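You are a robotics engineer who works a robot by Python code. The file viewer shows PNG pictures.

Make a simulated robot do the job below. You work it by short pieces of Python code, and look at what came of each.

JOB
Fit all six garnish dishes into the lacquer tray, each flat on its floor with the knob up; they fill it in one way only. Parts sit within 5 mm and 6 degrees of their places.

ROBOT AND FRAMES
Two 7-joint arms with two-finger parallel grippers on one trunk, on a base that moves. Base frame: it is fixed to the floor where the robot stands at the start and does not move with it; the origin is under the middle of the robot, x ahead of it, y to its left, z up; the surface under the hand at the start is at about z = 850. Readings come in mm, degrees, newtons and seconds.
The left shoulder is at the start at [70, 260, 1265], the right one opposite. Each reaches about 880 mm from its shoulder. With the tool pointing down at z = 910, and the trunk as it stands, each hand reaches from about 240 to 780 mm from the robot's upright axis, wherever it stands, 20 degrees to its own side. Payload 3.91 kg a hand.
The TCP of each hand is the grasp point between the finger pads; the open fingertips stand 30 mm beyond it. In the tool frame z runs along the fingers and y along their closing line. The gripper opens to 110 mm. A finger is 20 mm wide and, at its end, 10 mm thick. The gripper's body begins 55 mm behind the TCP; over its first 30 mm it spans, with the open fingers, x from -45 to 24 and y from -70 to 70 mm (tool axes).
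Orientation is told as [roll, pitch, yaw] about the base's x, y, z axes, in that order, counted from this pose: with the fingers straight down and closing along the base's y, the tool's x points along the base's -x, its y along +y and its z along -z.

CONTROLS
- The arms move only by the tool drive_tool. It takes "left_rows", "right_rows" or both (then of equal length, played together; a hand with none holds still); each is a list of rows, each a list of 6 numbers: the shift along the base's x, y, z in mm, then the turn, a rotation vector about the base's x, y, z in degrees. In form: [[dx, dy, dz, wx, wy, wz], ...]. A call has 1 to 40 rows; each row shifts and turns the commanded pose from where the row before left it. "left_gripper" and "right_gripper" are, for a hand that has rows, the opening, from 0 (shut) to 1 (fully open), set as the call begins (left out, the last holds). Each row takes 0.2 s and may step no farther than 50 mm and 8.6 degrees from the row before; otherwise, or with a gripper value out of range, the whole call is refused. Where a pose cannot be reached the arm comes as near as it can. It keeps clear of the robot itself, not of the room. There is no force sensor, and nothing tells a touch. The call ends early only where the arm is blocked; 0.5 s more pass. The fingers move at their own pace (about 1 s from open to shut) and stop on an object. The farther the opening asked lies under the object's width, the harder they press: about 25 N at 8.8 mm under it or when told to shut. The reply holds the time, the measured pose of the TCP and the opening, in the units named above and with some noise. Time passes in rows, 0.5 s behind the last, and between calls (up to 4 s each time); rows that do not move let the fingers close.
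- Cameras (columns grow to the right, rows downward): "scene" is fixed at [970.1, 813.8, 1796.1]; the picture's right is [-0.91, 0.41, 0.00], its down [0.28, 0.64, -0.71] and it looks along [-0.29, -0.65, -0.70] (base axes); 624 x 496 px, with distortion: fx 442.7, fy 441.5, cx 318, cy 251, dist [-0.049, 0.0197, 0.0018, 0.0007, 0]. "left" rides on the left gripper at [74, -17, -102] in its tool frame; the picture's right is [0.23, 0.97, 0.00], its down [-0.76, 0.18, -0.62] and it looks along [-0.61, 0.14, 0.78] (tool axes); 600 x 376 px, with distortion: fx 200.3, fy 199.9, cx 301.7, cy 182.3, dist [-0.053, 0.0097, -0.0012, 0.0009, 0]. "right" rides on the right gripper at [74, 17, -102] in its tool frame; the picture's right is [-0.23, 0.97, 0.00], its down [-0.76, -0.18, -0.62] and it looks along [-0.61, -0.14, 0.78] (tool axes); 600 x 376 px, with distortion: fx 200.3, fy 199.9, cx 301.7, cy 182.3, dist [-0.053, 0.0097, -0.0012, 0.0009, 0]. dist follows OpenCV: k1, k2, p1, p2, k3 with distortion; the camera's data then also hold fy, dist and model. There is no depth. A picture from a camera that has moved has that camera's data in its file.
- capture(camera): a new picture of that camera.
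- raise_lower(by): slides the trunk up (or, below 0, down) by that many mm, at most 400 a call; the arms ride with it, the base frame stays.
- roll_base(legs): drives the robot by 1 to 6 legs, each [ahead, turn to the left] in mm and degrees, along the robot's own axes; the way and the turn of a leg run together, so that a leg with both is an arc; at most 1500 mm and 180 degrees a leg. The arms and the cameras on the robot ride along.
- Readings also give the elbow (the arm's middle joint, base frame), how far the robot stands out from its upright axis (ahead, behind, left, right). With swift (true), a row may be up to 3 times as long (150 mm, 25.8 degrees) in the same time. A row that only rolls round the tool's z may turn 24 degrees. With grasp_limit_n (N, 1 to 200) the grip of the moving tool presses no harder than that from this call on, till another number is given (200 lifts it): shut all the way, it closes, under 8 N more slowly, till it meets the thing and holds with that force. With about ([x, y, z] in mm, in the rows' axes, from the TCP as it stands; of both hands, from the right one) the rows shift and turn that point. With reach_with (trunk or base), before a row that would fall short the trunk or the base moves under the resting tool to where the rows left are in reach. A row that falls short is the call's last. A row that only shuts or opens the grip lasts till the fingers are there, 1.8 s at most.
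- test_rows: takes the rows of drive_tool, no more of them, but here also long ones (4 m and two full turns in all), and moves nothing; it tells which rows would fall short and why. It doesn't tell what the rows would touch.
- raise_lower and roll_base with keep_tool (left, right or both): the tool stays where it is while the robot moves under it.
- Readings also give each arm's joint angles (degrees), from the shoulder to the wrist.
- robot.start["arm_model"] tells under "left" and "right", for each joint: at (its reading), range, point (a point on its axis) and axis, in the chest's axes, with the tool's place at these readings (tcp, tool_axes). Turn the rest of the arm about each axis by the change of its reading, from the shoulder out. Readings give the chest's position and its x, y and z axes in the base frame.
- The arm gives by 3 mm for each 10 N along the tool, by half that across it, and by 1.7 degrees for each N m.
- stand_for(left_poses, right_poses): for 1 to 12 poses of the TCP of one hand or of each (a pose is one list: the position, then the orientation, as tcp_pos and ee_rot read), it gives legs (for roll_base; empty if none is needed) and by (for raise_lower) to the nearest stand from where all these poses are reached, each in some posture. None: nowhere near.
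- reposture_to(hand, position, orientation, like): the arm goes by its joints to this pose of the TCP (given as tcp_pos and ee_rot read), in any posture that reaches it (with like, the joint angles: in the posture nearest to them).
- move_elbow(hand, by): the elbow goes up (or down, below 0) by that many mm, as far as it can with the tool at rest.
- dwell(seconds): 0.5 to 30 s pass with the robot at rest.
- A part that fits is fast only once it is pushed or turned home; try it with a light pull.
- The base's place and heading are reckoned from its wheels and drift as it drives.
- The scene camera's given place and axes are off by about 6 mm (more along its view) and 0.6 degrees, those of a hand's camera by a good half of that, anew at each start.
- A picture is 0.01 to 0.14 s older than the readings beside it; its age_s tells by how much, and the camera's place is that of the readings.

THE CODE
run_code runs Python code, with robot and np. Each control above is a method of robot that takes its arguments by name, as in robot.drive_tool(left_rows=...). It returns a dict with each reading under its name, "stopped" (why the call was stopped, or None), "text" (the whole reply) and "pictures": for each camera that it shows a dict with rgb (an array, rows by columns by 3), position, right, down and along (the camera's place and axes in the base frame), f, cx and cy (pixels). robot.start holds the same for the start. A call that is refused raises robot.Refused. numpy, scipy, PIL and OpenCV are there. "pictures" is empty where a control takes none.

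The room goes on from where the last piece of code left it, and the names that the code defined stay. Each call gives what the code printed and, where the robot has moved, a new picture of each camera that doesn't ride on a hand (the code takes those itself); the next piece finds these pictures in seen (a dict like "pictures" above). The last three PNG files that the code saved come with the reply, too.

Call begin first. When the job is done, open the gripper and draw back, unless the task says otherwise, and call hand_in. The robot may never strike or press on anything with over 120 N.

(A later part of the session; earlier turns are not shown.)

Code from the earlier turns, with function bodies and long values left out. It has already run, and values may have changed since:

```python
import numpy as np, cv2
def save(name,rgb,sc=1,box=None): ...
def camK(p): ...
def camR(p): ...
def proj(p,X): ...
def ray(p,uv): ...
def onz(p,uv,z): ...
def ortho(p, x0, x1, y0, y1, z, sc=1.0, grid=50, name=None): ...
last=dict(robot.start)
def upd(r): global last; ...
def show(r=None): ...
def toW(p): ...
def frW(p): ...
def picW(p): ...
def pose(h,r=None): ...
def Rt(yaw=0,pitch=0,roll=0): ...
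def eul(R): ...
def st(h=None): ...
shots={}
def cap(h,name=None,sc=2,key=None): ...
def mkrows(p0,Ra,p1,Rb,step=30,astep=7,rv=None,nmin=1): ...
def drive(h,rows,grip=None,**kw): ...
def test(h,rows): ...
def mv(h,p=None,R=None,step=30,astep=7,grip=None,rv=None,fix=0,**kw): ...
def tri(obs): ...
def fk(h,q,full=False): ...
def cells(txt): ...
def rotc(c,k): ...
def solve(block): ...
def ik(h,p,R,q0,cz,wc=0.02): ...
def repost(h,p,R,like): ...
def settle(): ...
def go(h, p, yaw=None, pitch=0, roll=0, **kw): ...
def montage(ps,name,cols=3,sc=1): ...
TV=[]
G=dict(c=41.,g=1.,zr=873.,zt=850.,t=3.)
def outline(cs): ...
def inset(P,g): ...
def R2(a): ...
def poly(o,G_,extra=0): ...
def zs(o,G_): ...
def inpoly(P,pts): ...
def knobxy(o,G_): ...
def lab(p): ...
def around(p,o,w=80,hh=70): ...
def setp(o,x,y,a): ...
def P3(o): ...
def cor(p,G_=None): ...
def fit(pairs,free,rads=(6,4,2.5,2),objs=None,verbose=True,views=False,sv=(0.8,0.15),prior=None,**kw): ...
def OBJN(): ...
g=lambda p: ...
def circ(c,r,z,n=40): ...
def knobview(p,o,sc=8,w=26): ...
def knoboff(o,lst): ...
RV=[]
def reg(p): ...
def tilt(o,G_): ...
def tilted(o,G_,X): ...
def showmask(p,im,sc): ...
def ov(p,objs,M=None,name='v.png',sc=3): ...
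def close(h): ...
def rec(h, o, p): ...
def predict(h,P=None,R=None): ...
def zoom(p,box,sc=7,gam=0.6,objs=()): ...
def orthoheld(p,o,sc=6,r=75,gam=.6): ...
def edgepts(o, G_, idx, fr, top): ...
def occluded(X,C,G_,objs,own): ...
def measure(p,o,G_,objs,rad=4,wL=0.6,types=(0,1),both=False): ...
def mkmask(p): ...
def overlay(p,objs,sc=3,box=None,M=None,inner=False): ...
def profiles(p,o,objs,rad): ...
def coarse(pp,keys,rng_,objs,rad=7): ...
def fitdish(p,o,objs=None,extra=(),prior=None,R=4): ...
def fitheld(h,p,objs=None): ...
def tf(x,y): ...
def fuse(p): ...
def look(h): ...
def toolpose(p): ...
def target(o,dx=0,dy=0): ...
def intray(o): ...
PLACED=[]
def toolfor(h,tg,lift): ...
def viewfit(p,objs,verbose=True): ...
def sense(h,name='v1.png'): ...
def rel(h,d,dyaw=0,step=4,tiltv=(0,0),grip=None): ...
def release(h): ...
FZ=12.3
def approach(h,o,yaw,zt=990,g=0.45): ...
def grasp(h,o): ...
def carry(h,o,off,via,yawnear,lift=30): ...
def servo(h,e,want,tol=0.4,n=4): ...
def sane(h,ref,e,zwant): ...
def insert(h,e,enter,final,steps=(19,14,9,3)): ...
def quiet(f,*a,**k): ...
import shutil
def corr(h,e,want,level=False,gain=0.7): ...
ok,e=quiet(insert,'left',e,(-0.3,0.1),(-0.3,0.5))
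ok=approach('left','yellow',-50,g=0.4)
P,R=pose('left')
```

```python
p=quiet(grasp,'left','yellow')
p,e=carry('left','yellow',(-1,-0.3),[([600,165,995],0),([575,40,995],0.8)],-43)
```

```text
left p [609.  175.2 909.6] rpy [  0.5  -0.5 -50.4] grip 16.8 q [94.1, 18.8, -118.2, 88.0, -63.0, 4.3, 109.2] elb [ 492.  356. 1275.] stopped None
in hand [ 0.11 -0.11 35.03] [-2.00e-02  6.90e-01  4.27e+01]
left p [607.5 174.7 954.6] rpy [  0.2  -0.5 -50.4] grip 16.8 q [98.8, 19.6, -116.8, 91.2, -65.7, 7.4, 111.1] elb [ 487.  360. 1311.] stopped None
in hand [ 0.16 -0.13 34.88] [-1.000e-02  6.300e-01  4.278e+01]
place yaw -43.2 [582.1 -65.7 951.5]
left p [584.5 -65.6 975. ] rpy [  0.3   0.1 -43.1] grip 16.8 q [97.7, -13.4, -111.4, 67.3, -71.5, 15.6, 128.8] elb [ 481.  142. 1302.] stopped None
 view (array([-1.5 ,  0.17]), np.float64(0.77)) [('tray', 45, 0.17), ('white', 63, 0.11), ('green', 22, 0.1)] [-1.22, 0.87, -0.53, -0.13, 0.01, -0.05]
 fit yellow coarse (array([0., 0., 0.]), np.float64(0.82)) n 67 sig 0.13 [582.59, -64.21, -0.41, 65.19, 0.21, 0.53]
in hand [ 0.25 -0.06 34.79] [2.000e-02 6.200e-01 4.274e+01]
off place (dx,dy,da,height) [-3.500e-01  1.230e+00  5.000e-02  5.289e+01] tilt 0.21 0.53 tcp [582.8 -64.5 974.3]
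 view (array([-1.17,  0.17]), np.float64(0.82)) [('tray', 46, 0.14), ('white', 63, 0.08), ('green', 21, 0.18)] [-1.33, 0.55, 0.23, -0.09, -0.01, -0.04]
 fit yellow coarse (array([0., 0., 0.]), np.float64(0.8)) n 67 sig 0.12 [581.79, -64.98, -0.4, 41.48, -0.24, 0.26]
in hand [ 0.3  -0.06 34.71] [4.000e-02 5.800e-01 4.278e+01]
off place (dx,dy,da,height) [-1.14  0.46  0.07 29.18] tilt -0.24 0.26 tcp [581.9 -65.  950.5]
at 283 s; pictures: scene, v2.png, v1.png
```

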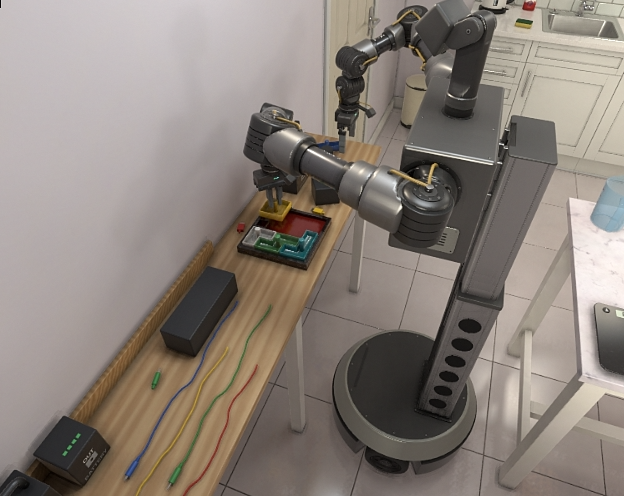

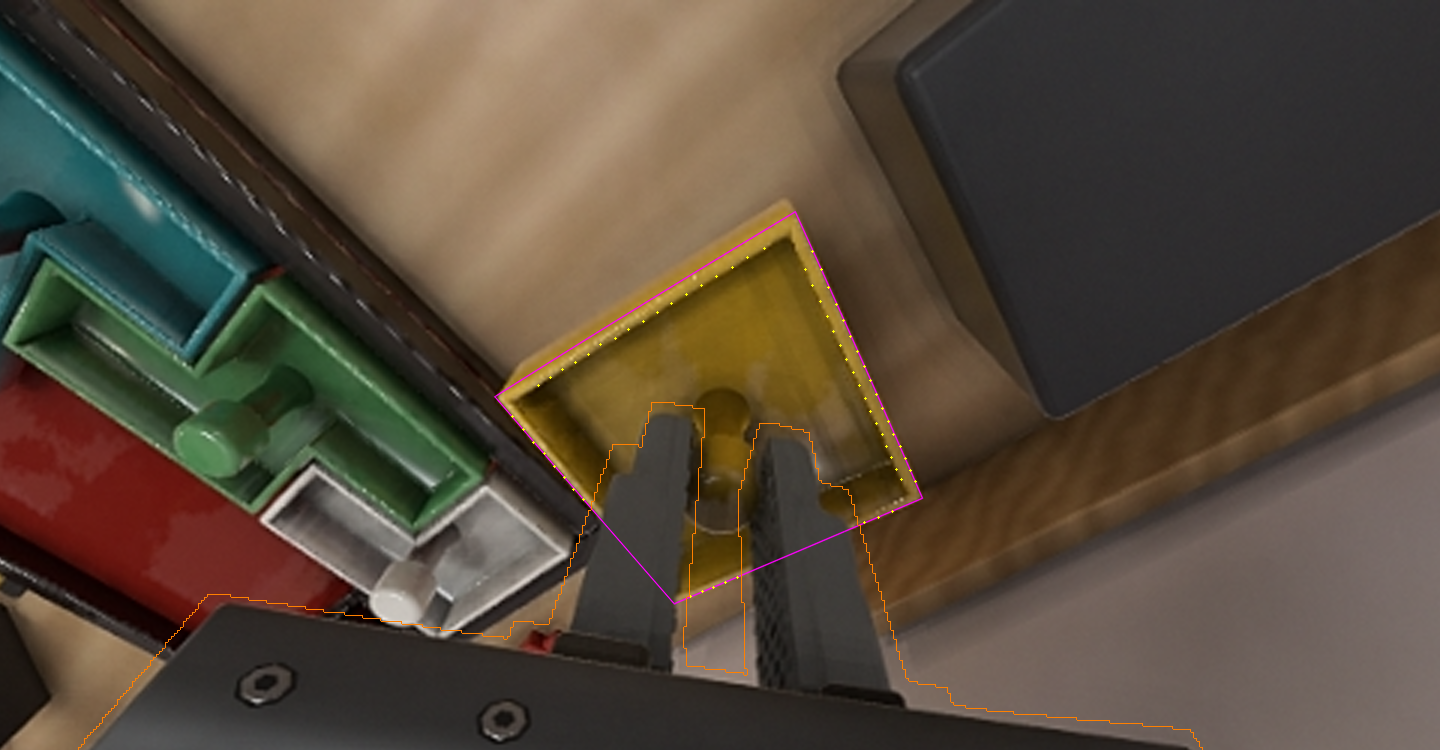

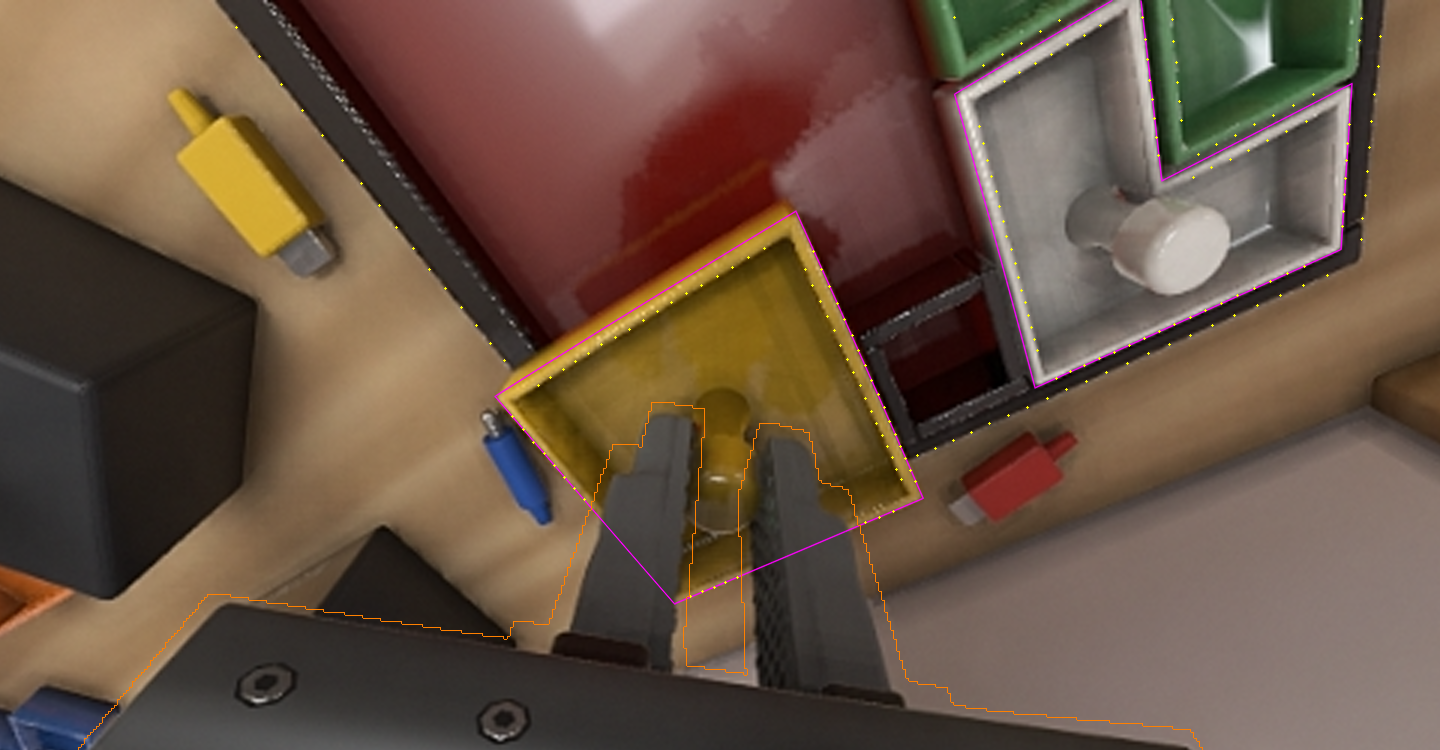

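```python
ok,e=quiet(insert,'left',e,(-1,-0.3),(0.8,-0.6));print(ok)
```

```text
in hand [ 0.3  -0.06 34.7 ] [ 0.08  0.54 42.8 ]
off place (dx,dy,da,height) [-0.74 -0.    0.09 25.03] tilt -0.21 0.2 tcp [582.2 -65.4 946.3]
in hand [ 0.32 -0.05 34.67] [ 0.09  0.52 42.83]
off place (dx,dy,da,height) [-1.55  0.51  0.12 18.26] tilt -0.18 0.17 tcp [581.4 -64.9 939.5]
in hand [ 0.32 -0.07 34.67] [ 0.18  0.56 42.83]
off place (dx,dy,da,height) [-1.58 -0.2   0.13 14.39] tilt -0.07 0.25 tcp [581.4 -65.6 935.6]
in hand [ 0.31 -0.05 34.75] [ 0.29  0.51 42.84]
off place (dx,dy,da,height) [-1.17 -0.62 -0.37  8.59] tilt 0.03 0.19 tcp [581.8 -66.1 929.9]
in hand [ 0.34 -0.11 34.63] [ 0.21  0.68 42.82]
off place (dx,dy,da,height) [-0.83 -0.47  0.17  3.8 ] tilt 0.01 0.32 tcp [582.2 -65.9 925. ]
in hand [ 0.34 -0.12 34.57] [ 0.21  0.68 42.79]
off place (dx,dy,da,height) [ 0.6  -0.43  0.13  1.6 ] tilt 0.01 0.33 tcp [583.6 -65.9 922.8]
in hand [ 0.32 -0.08 34.52] [ 0.25  0.43 42.87]
off place (dx,dy,da,height) [ 0.93 -0.8  -0.16  0.15] tilt 0.11 0.02 tcp [583.9 -66.3 921.3]
True
at 291 s; pictures: scene, v1.png
```

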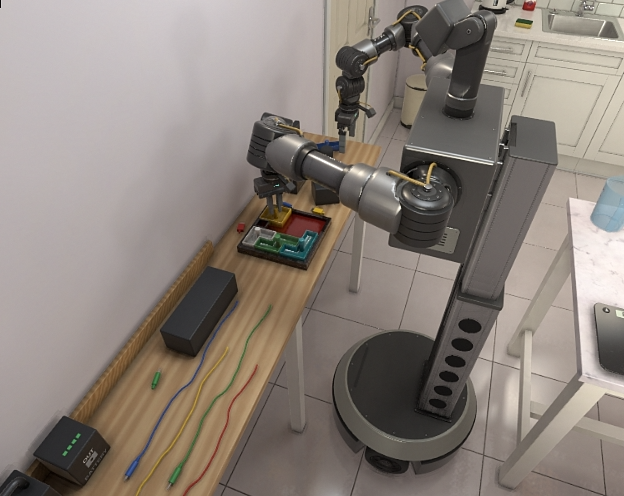

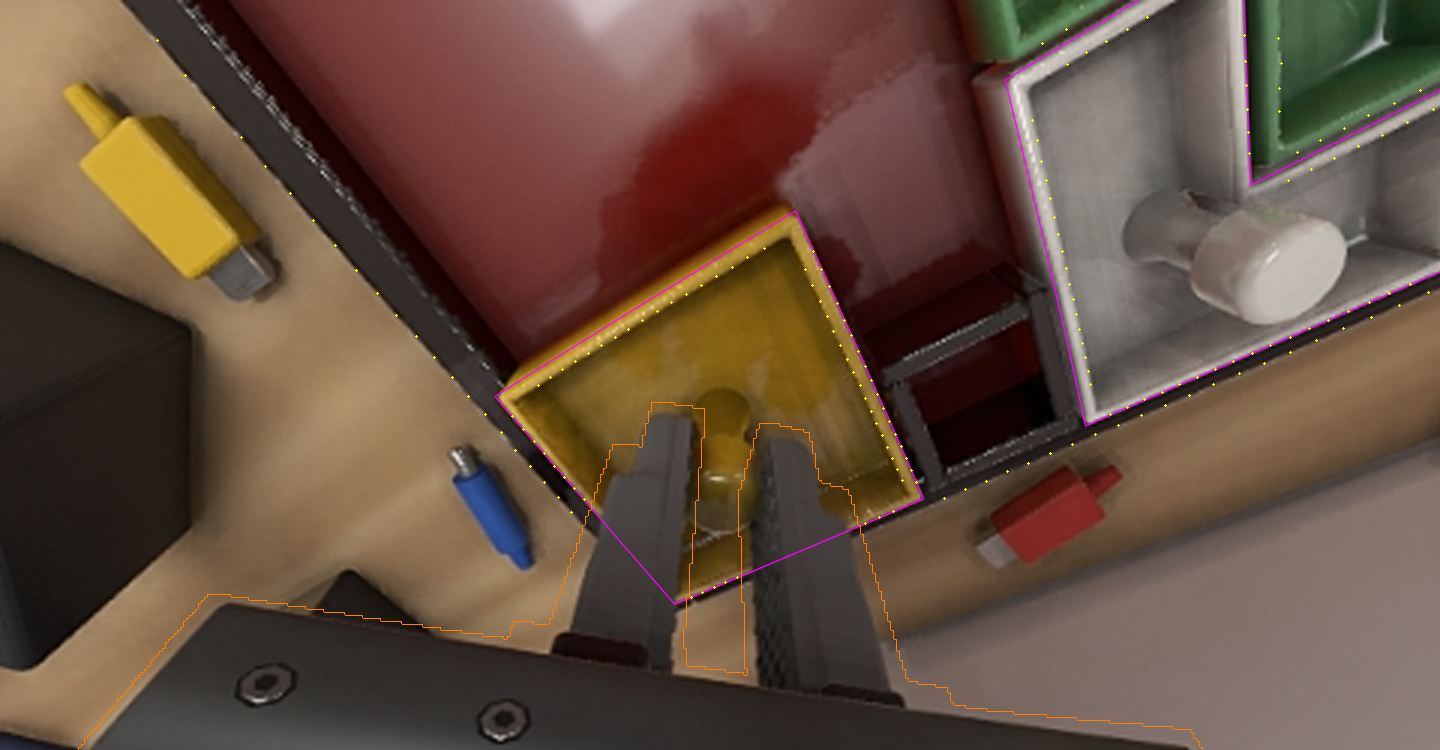

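```python
quiet(release,'left')
def survey(h,views):
    ps=[]
    for P,yaw in views:
        go(h,P,yaw);p=look(h);viewfit(p,['tray']+PLACED,False);ps.append(p)
    pp=[(p,o) for p in ps for o in ['tray']+PLACED]
    M,rs=fit(pp,sum([P3(o)+[o+'z'] for o in PLACED],[]),rads=(2,1.5,1.5),views=True,verbose=False)
    for o in PLACED: print(o,intray(o).round(2))
    return ps,M
rel('left',[0,0,30],step=15)
ps,M=survey('left',[([520,10,1000],-45),([520,20,1000],-110),([530,0,1000],-180)])
for o in PLACED: G[o+'z']=FZ
M,rs=fit([(p,o) for p in ps for o in ['tray']+PLACED],sum([P3(o) for o in PLACED],[]),rads=(1.5,),views=True,verbose=False)
for o in PLACED: print(o,intray(o).round(2))
go('left',[480,420,1050],-90)
montage(ps+[TV[4],RV[0],RV[1]],'m.png',3)
print('mic top',tri([(cor(TV[1]),(527,265)),(cor(RV[0]),(556,248)),(cor(TV[4]),(22,252))]))
```

```text
left p [585.4 -67.  920.8] rpy [  0.2  -0.4 -43.7] grip 35.8 q [92.1, -14.6, -114.8, 63.7, -67.7, 12.4, 126.9] elb [ 481.  135. 1265.] stopped None
rests at [ 0.97 -0.4  -0.22  0.37]
rests at [ 1.06 -0.42 -0.18  0.  ]
teal [-0.58  0.28  0.11 -0.01]
white [ 0.44 -0.01  0.3  -0.14]
green [ 0.02  0.96  0.02 -0.47]
yellow [ 1.25 -0.61 -0.27 -0.25]
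teal [-0.61  0.26  0.13  0.  ]
white [ 0.41 -0.01  0.29  0.  ]
green [-0.01  0.95 -0.02  0.  ]
yellow [ 1.2  -0.55 -0.28  0.  ]
mic top (array([ 473.64983317, -243.10002202, 1034.38741211]), [array([-6.1,  4.1]), array([-13.2,   1.2]), array([-7.5,  0.4])])
at 307 s; pictures: scene, v1.png, m.png
```

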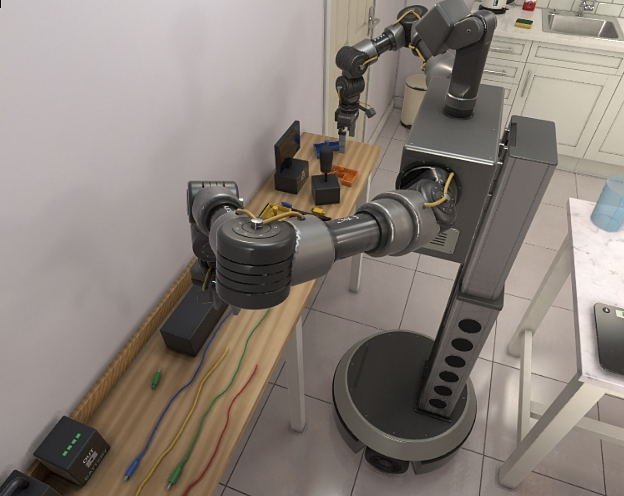

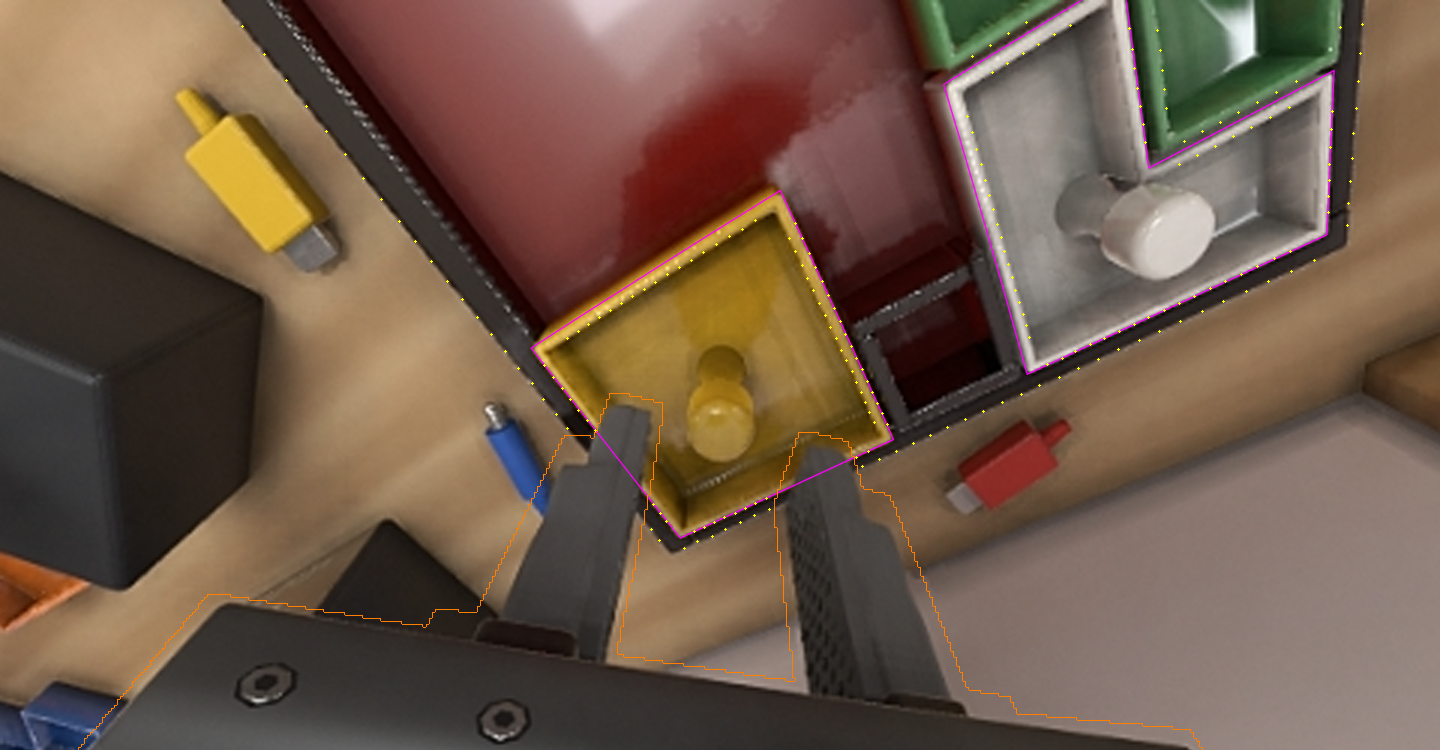

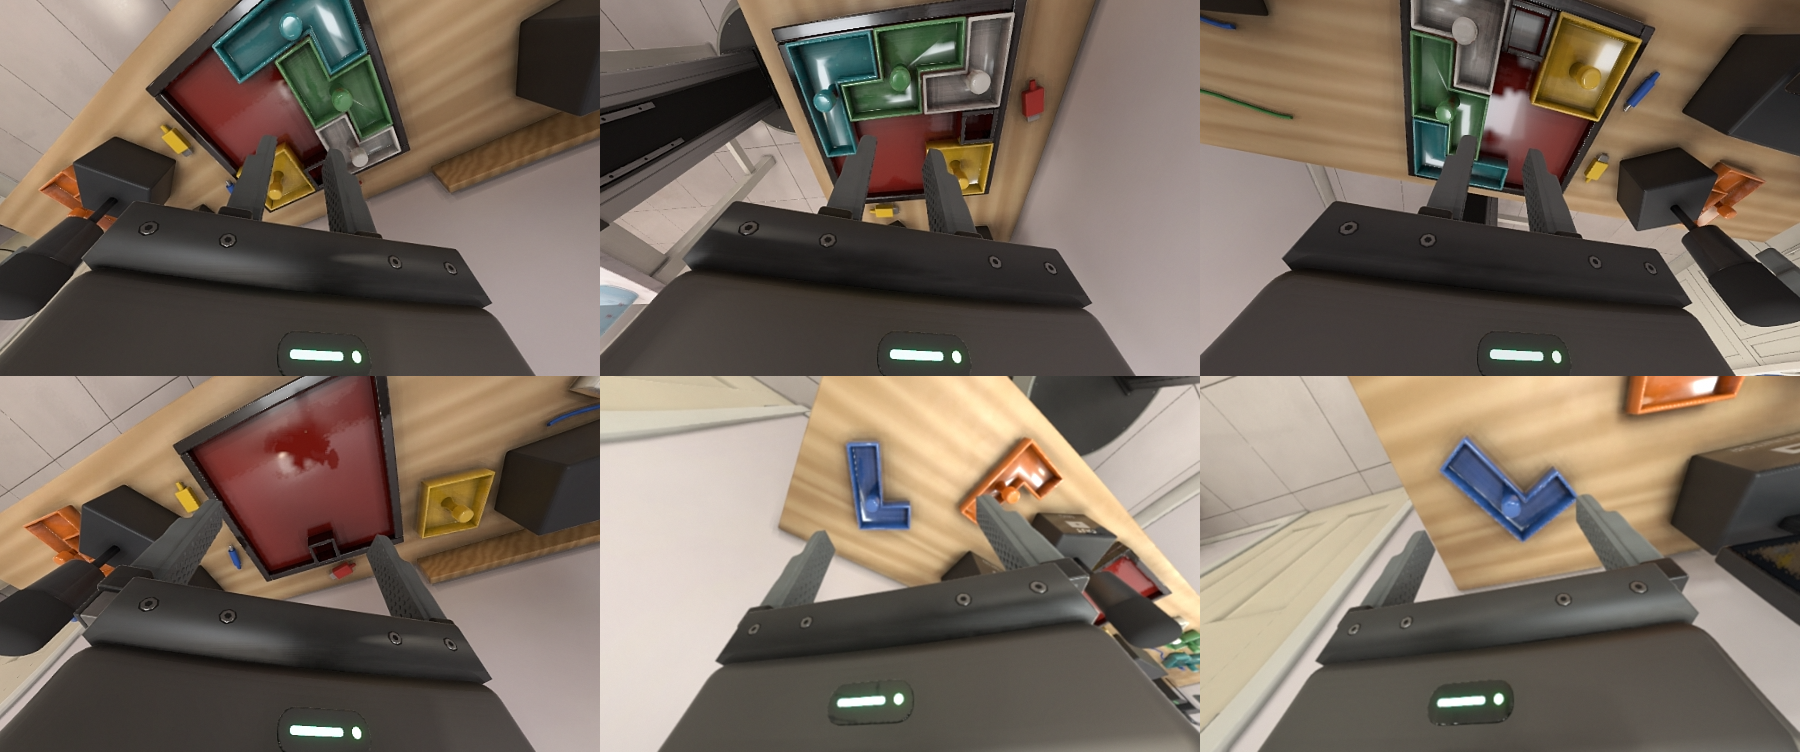

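```python
ims=[]
for pv in (TV[1],ps[2],RV[0],shots['r0']):
    q=cor(pv);im=pv['rgb'].copy()
    for z in(1000,1030,1060):
        for v in proj(q,circ((474,-243),22,z,30)): cv2.circle(im,tuple(v.round().astype(int)),1,(255,0,255) if z==1060 else (0,255,255),-1)
    ims.append(im)
montage(ims,'m.png',2)
q0=np.array(last['right_joint angles'])
for P in([464,-382,1000],[464,-382,1145],[474,-240,1145],[484,-78,1145],[484,-78,921],[514,-15,921]):
    q,e_,mg=ik('right',np.array(P)-[53,0,0],Rt(55),q0,1265,0.2);pts=fk('right',q,True)[2]+[53,0,1265];print(P,q.round(),mg.min().round(),pts[3].round(),pts[4].round())
go('right',[460,-420,1000],55,grip=0.4)
ok=approach('right','orange',55,g=0.4)
P,R=pose('right');print(test('right',mkrows(P,R,[464,-382,1145],R,50)+mkrows(np.array([464,-382,1145]),R,[484,-78,1145],R,50)+mkrows(np.array([484,-78,1145]),R,[484,-78,920],R,50))['text'])
```

```text
[464, -382, 1000] [ 114.   57. -125.  125.  -71.    2.  100.] 13.0 [ 336. -565. 1341.] [ 461. -381. 1267.]
[464, -382, 1145] [ 141.   53. -131.  126.  -76.   25.  100.] 8.0 [ 292. -550. 1444.] [ 435. -368. 1405.]
[474, -240, 1145] [ 133.   35. -119.  128.  -66.   25.  125.] 16.0 [ 373. -453. 1476.] [ 441. -240. 1405.]
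[484, -78, 1145] [ 128.   11. -112.  116.  -61.   28.  140.] 23.0 [ 425. -304. 1490.] [ 449.  -88. 1404.]
[484, -78, 921] [  97.    8. -118.  111.  -62.   -3.  136.] 22.0 [ 500. -283. 1299.] [ 487.  -77. 1188.]
[514, -15, 921] [  96.   -1. -117.   97.  -63.    3.  132.] 21.0 [ 500. -225. 1293.] [ 510.  -16. 1188.]
 fit orange coarse (array([-1.  , -0.67,  0.  ]), np.float64(0.8)) n 76 sig 0.28 [463.2, -374.67, -3.99]
shift [-1.4  -0.67  0.01]
 fit orange coarse (array([0., 0., 0.]), np.float64(0.81)) n 71 sig 0.21 [463.08, -374.59, -3.92]
 fit orange coarse (array([0.67, 0.33, 0.  ]), np.float64(0.78)) n 66 sig 0.41 [463.6, -374.16, -3.82]
 fit orange coarse (array([-0.67, -0.67,  0.  ]), np.float64(0.79)) n 65 sig 0.30 [463.0, -374.8, -3.9]
right p [ 463.3 -383.6  908.5] rpy [ 0.  -0.1 54.9] grip 44.2 q [98.2, 56.2, -123.5, 119.3, -64.3, -8.6, 94.7] elb [ 352. -563. 1280.] stopped None
knob-tcp [-0.59  0.54 -0.18]
every row is in reach
at 315 s; pictures: scene, m.png, v0.png, v1.png
```

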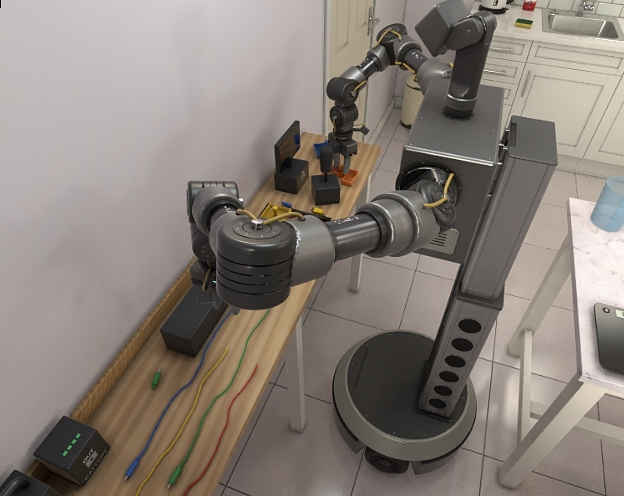

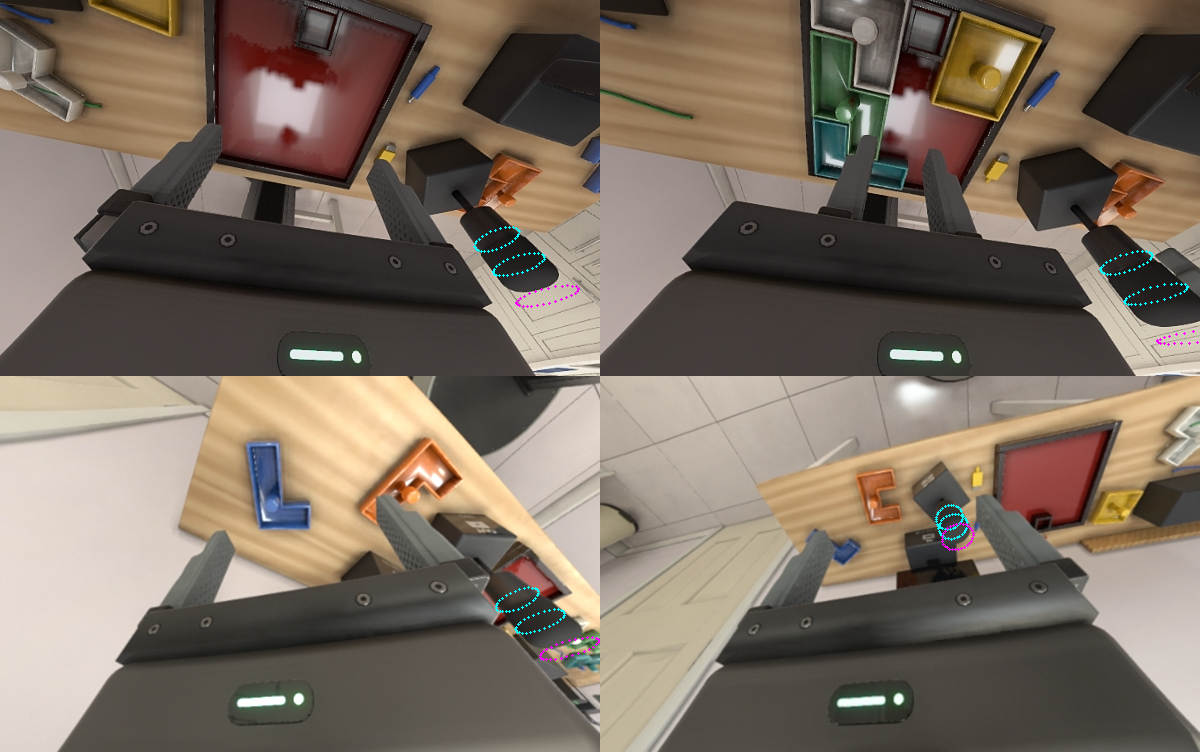

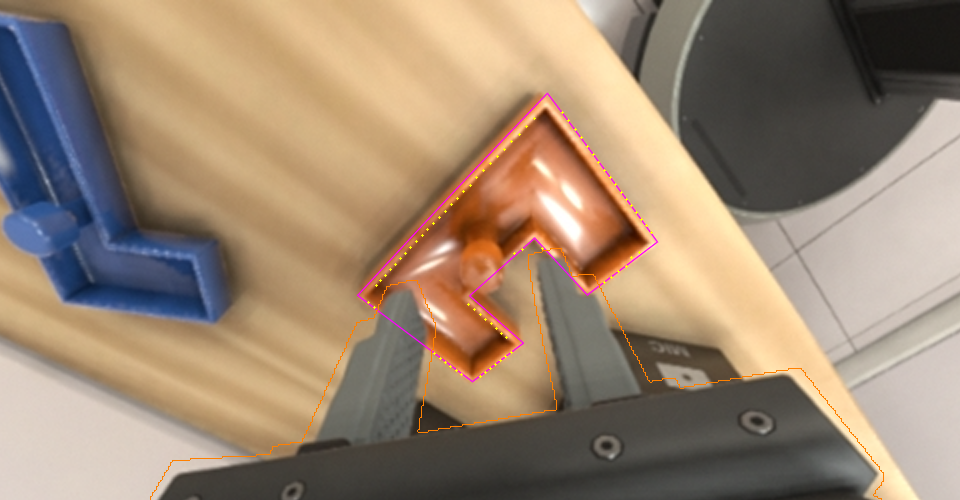

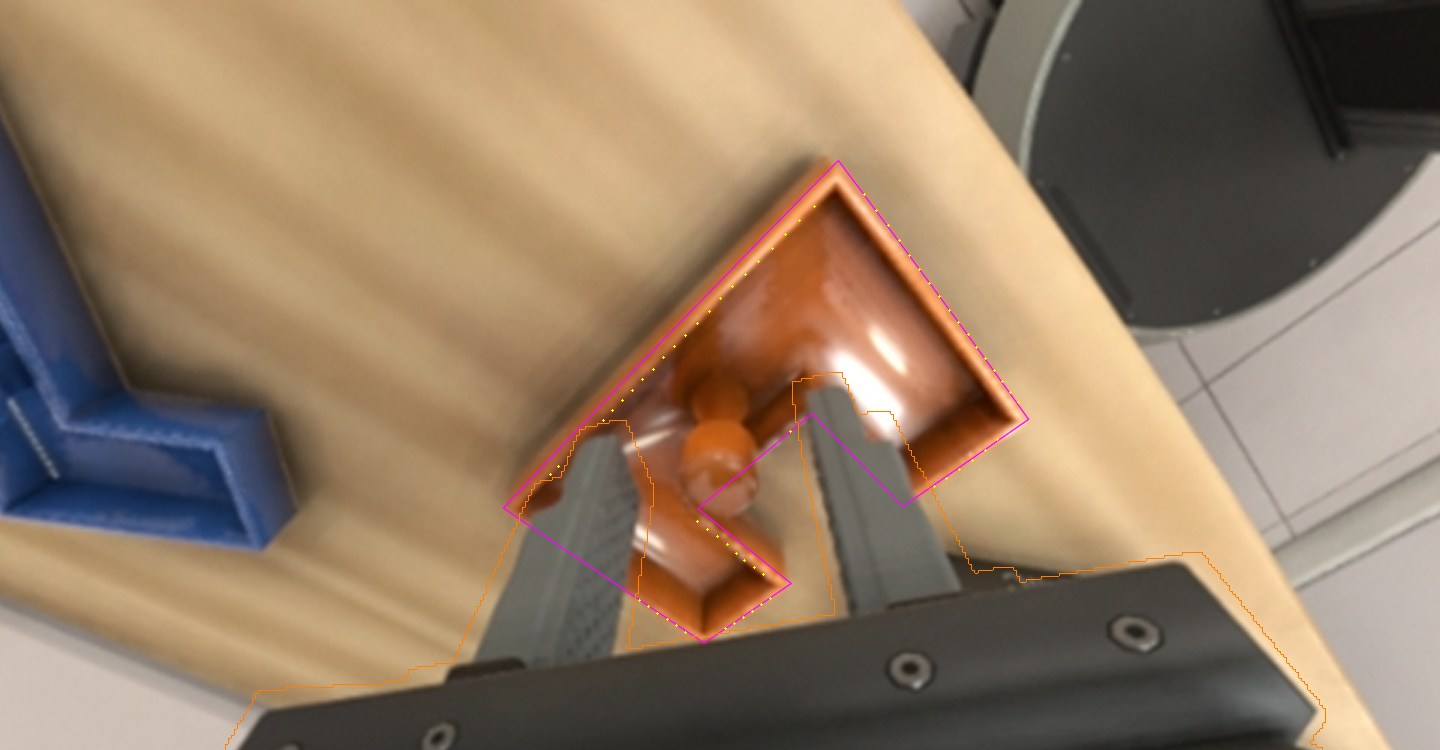

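```python
p=grasp('right','orange')
go('right',[463,-390,1146],55,step=20);st('right')
assert pose('right')[0][2]>1135
go('right',[484,-72,1146],58,step=22);st('right')
p,e=carry('right','orange',(0.2,-0.1),[([484,-72,1020],1)],58)
```

```text
right p [ 463.5 -383.7  908.4] rpy [ 0.  -0.1 55.1] grip 16.9 q [98.2, 56.2, -123.5, 119.2, -64.2, -8.6, 94.7] elb [ 352. -563. 1280.] stopped None
 fit orange coarse (array([ 0.33, -0.33,  0.  ]), np.float64(0.78)) n 70 sig 0.31 [463.25, -375.2, -3.76, 0.49]
in hand [-7.03  4.9  34.32] [-9.000e-02  2.000e-02 -5.876e+01]
right p [ 462.  -384.9  953.6] rpy [ 0.  -0.1 55.1] grip 16.9 q [104.1, 57.8, -121.2, 123.1, -69.8, -4.0, 97.5] elb [ 342. -567. 1302.] stopped None
 fit orange coarse (array([0., 0., 0.]), np.float64(0.81)) n 70 sig 0.25 [462.24, -375.71, -3.58, 44.24, 0.45, 0.34]
in hand [-7.17  4.89 34.41] [  0.37   0.31 -58.63]
right p [ 463.9 -387.9 1145.7] rpy [ 0.   0.  55.1] grip 16.9 q [140.1, 54.5, -128.7, 125.0, -78.3, 24.6, 98.4] elb [ 291. -557. 1436.] stopped None
right p [ 481.8  -71.  1145.4] rpy [ 0.   0.  57.8] grip 16.9 q [127.2, 10.1, -109.8, 115.7, -62.2, 27.6, 138.1] elb [ 429. -300. 1485.] stopped None
place yaw 58.2 [483.8 -77.4 951. ]
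right p [482.9 -76.4 973.7] rpy [ 0.2 -0.1 58.4] grip 16.9 q [107.4, 6.4, -120.5, 114.8, -57.2, 4.5, 136.6] elb [ 492. -277. 1365.] stopped None
 view (array([ 0.5 , -0.17]), np.float64(0.73)) [('tray', 52, 0.31), ('teal', 32, 0.44), ('green', 21, 0.18), ('yellow', 26, 0.13)] [0.21, 0.43, -0.59, -0.08, -0.04, -0.0]
 fit orange coarse (array([ 0.  , -0.33,  0.  ]), np.float64(0.83)) n 67 sig 0.14 [482.29, -68.37, -0.15, 64.93, 0.56, 0.25]
in hand [-6.98  4.81 34.24] [  0.48   0.24 -58.52]
off place (dx,dy,da,height) [-0.93  0.24  0.31 52.63] tilt 0.56 0.25 tcp [482.7 -76.9 973.4]
 view (array([-0.5 ,  2.17]), np.float64(0.74)) [('tray', 40, 0.24), ('teal', 30, 0.53), ('green', 14, 0.22), ('yellow', 24, 0.32)] [-0.66, 2.51, -0.66, 0.03, -0.06, 0.02]
 fit orange coarse (array([0., 0., 0.]), np.float64(0.81)) n 68 sig 0.24 [484.25, -64.42, -0.74, 41.86, -0.5, -0.44]
in hand [-6.69  5.01 33.89] [  0.33  -0.07 -58.67]
off place (dx,dy,da,height) [ 1.    4.21 -0.27 29.56] tilt -0.5 -0.44 tcp [484.7 -72.3 950.1]
at 332 s; pictures: scene, v2.png, v1.png
```

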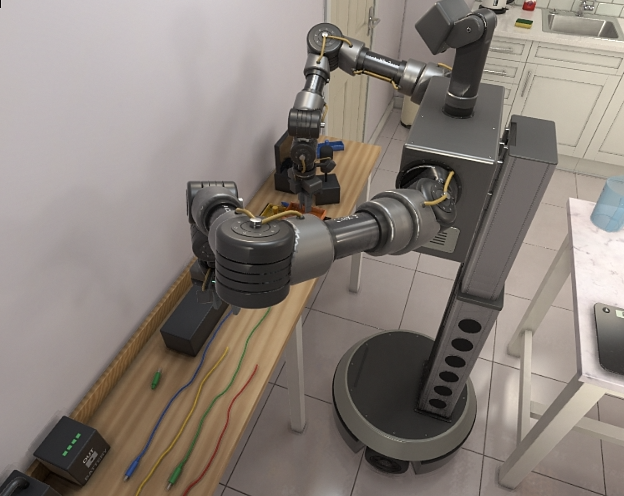

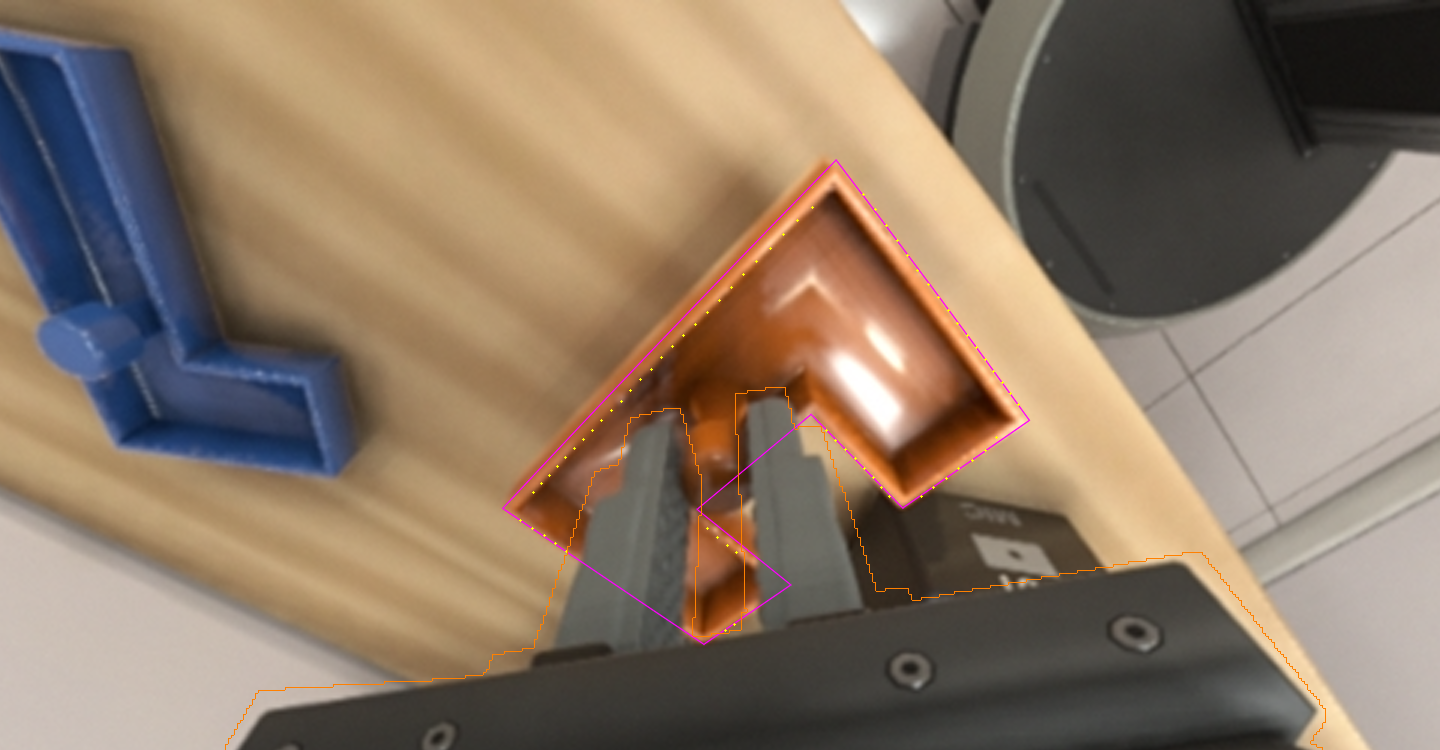

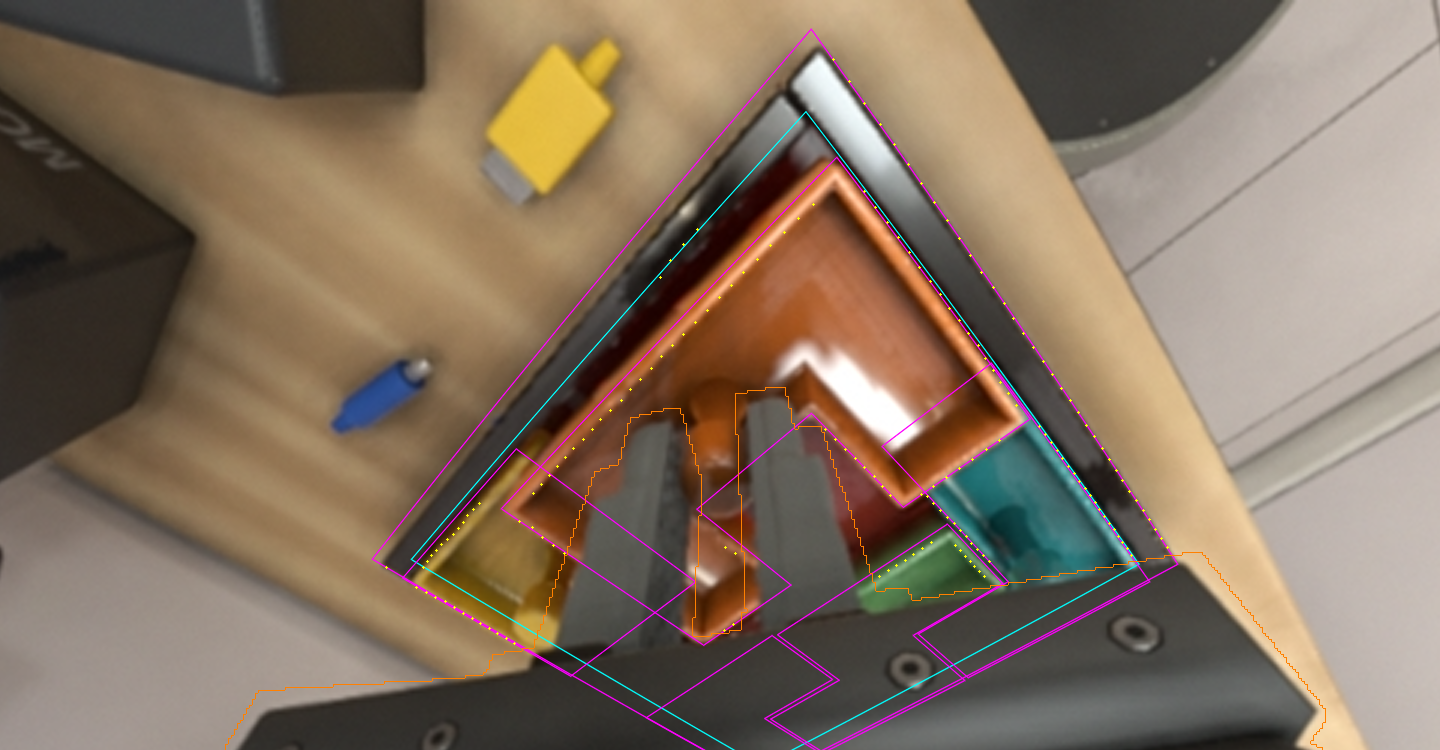

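```python
_measure=measure
def measure(p,o,G_,objs,rad=4,**kw):
    m=_measure(p,o,G_,objs,rad,**kw)
    if o!='tray': return m
    a=_measure(p,o,G_,objs,rad,types=(0,),both=True)
    if m is None or a is None: return m or a
    k=m['top']==1
    return dict(p=p,o=o,**{f:np.concatenate([a[f],m[f][k]]) for f in('idx','fr','top','uv','N')})
def viewfit(p,objs,verbose=True):
    v=p['vid'];pp=[(p,o) for o in ['tray']+PLACED]
    for k in range(6): G[f'v{v}_{k}']=0.
    c=coarse(pp,[f'v{v}_0',f'v{v}_1'],[(1.8,13),(1.8,13)],objs,rad=5)
    M,rs=fit(pp,[],rads=(2,1.5,1.5),objs=objs,views=True,sv=(0.8,0.15),verbose=False)
    if verbose: print(' view',c,[(m['o'],len(r_),round(1.48*float(np.median(np.abs(r_))),2)) for m,r_ in zip(M,rs)],[round(G[f'v{v}_{k}'],2) for k in range(6)])
    return M
p,e=sense('right');st('right')
save('m.png',zoom(p,(170,0,470,230),5,0.7,['tray']+PLACED+['orange']))
```

```text
view (array([-0.6, -0.6]), np.float64(0.73)) [('tray', 88, 0.3), ('teal', 29, 0.32), ('green', 15, 0.29), ('yellow', 26, 0.55)] [-0.96, -0.0, -0.41, -0.15, -0.05, -0.11]
 fit orange coarse (array([0.33, 0.  , 0.  ]), np.float64(0.81)) n 68 sig 0.22 [484.06, -67.46, -0.88, 42.06, -0.75, -0.53]
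in hand [-6.66  5.01 33.75] [  0.26  -0.16 -58.67]
off place (dx,dy,da,height) [ 0.83  1.17 -0.41 29.76] tilt -0.75 -0.53 tcp [484.5 -75.2 950.2]
right p [485.2 -74.5 950.9] rpy [-0.7  0.5 57.9] grip 16.9 q [104.8, 4.6, -122.8, 112.7, -56.5, 2.3, 136.5] elb [ 492. -268. 1351.] stopped None
at 333 s; pictures: scene, v1.png, m.png
```

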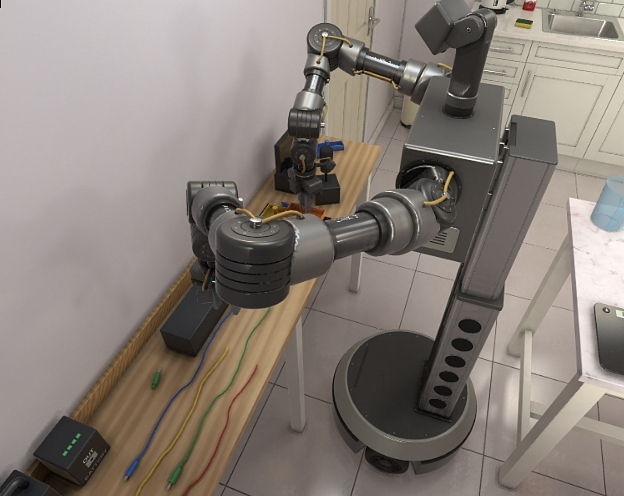

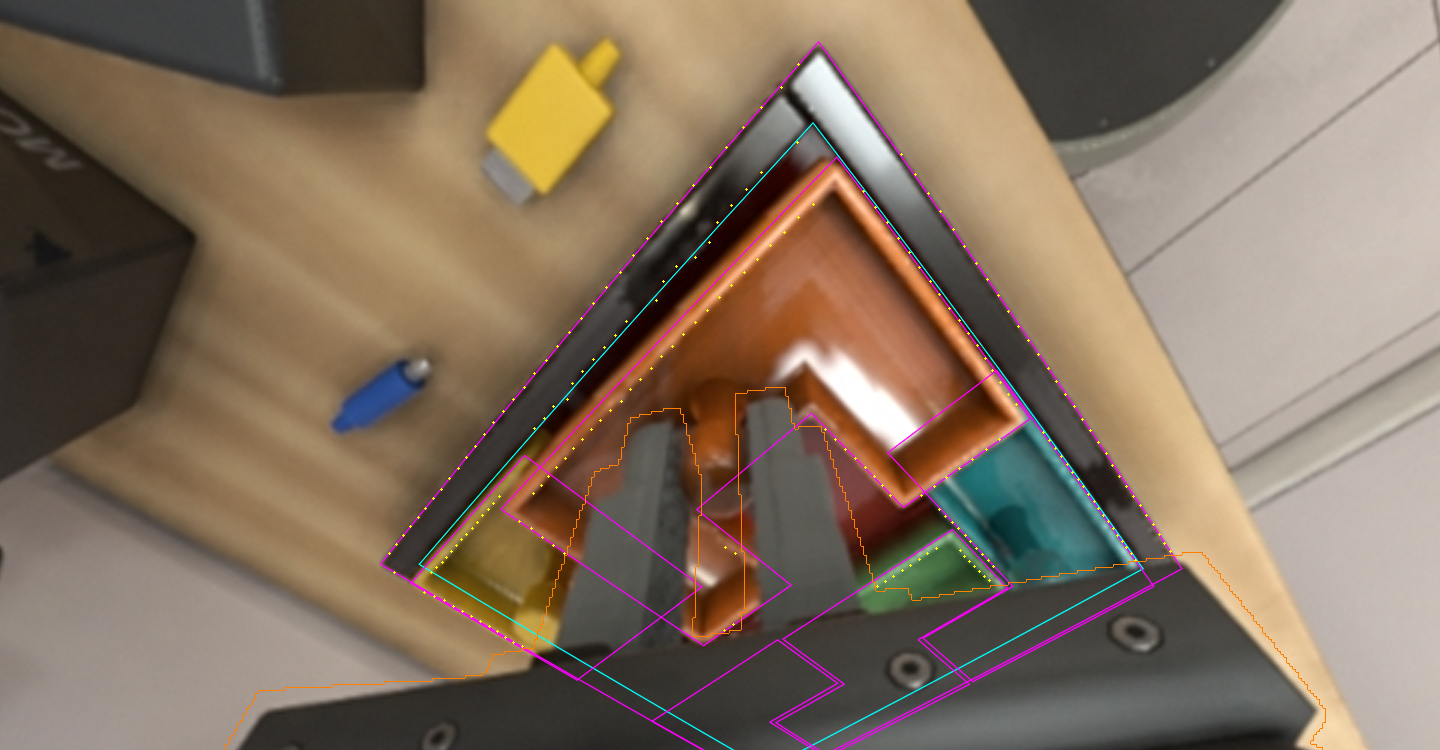

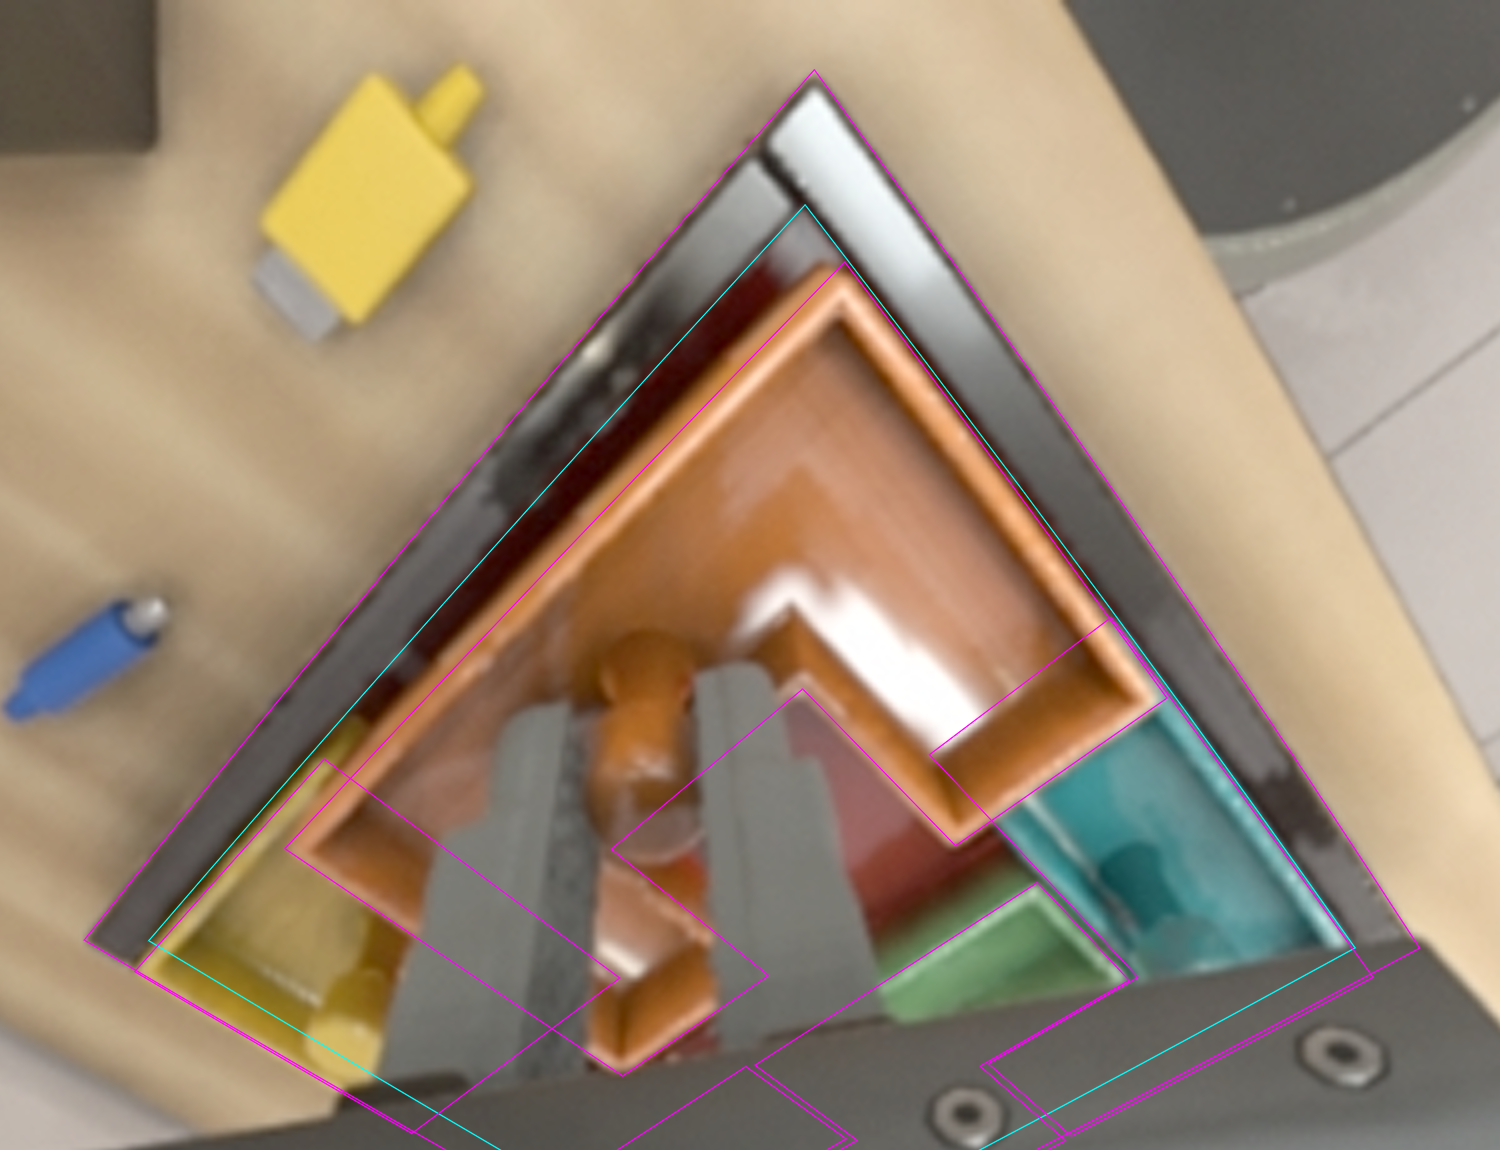

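```python
G['orangep']*=0.85;G['orangeq']*=0.75
corr('right',e,(0.2,-0.2,27),level=True);p,e=sense('right',None);st('right')
ok,e=quiet(insert,'right',e,(0.2,-0.2),(-0.3,-0.7));print(ok)
```

```text
view (array([ 0.3, -0.3]), np.float64(0.7)) [('tray', 83, 0.28), ('teal', 29, 0.39), ('green', 14, 0.4), ('yellow', 24, 0.37)] [-0.18, 0.36, -1.12, -0.14, -0.05, -0.08]
 fit orange coarse (array([0., 0., 0.]), np.float64(0.82)) n 68 sig 0.11 [483.53, -68.45, -0.35, 39.0, 0.15, -0.11]
in hand [-6.71  4.94 33.73] [  0.24  -0.13 -58.65]
off place (dx,dy,da,height) [ 0.31  0.17  0.11 26.7 ] tilt 0.15 -0.11 tcp [484.2 -76.7 947. ]
right p [483.7 -76.7 947.9] rpy [ 0.1  0.  58.4] grip 16.9 q [104.2, 5.5, -122.9, 112.8, -55.8, 1.8, 135.2] elb [ 495. -271. 1347.] stopped None
in hand [-6.77  4.85 33.75] [  0.19  -0.06 -58.6 ]
off place (dx,dy,da,height) [-0.14 -0.04  0.19 24.05] tilt 0.15 -0.03 tcp [483.7 -76.9 944.4]
in hand [-6.76  4.87 33.81] [  0.19   0.06 -58.62]
off place (dx,dy,da,height) [-0.18 -1.24  0.17 19.43] tilt 0.13 0.18 tcp [483.7 -78.1 939.8]
in hand [-6.65  5.   33.77] [  0.14   0.07 -58.65]
off place (dx,dy,da,height) [ 0.18 -0.03 -0.38 14.65] tilt 0.15 0.12 tcp [484.1 -76.9 935. ]
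in hand [-6.76  4.86 33.84] [  0.15   0.14 -58.6 ]
off place (dx,dy,da,height) [-0.92  0.59  0.16  9.09] tilt 0.08 0.33 tcp [483.  -76.3 929.5]
in hand [-6.87  4.78 33.97] [  0.21   0.36 -58.51]
off place (dx,dy,da,height) [ 1.34 -0.88  0.23  2.36] tilt 0.23 0.47 tcp [485.1 -77.9 922.9]
in hand [-6.64  4.97 33.75] [-1.000e-02  1.000e-01 -5.862e+01]
off place (dx,dy,da,height) [-0.05 -0.27 -0.35  2.04] tilt -0.02 0.28 tcp [483.9 -77.2 922.4]
in hand [-6.67  4.92 33.45] [ 1.700e-01  4.000e-02 -5.873e+01]
off place (dx,dy,da,height) [-0.54 -0.21 -0.13  0.51] tilt 0.13 0.14 tcp [483.4 -77.1 920.5]
True
at 342 s; pictures: scene, v1.png
```

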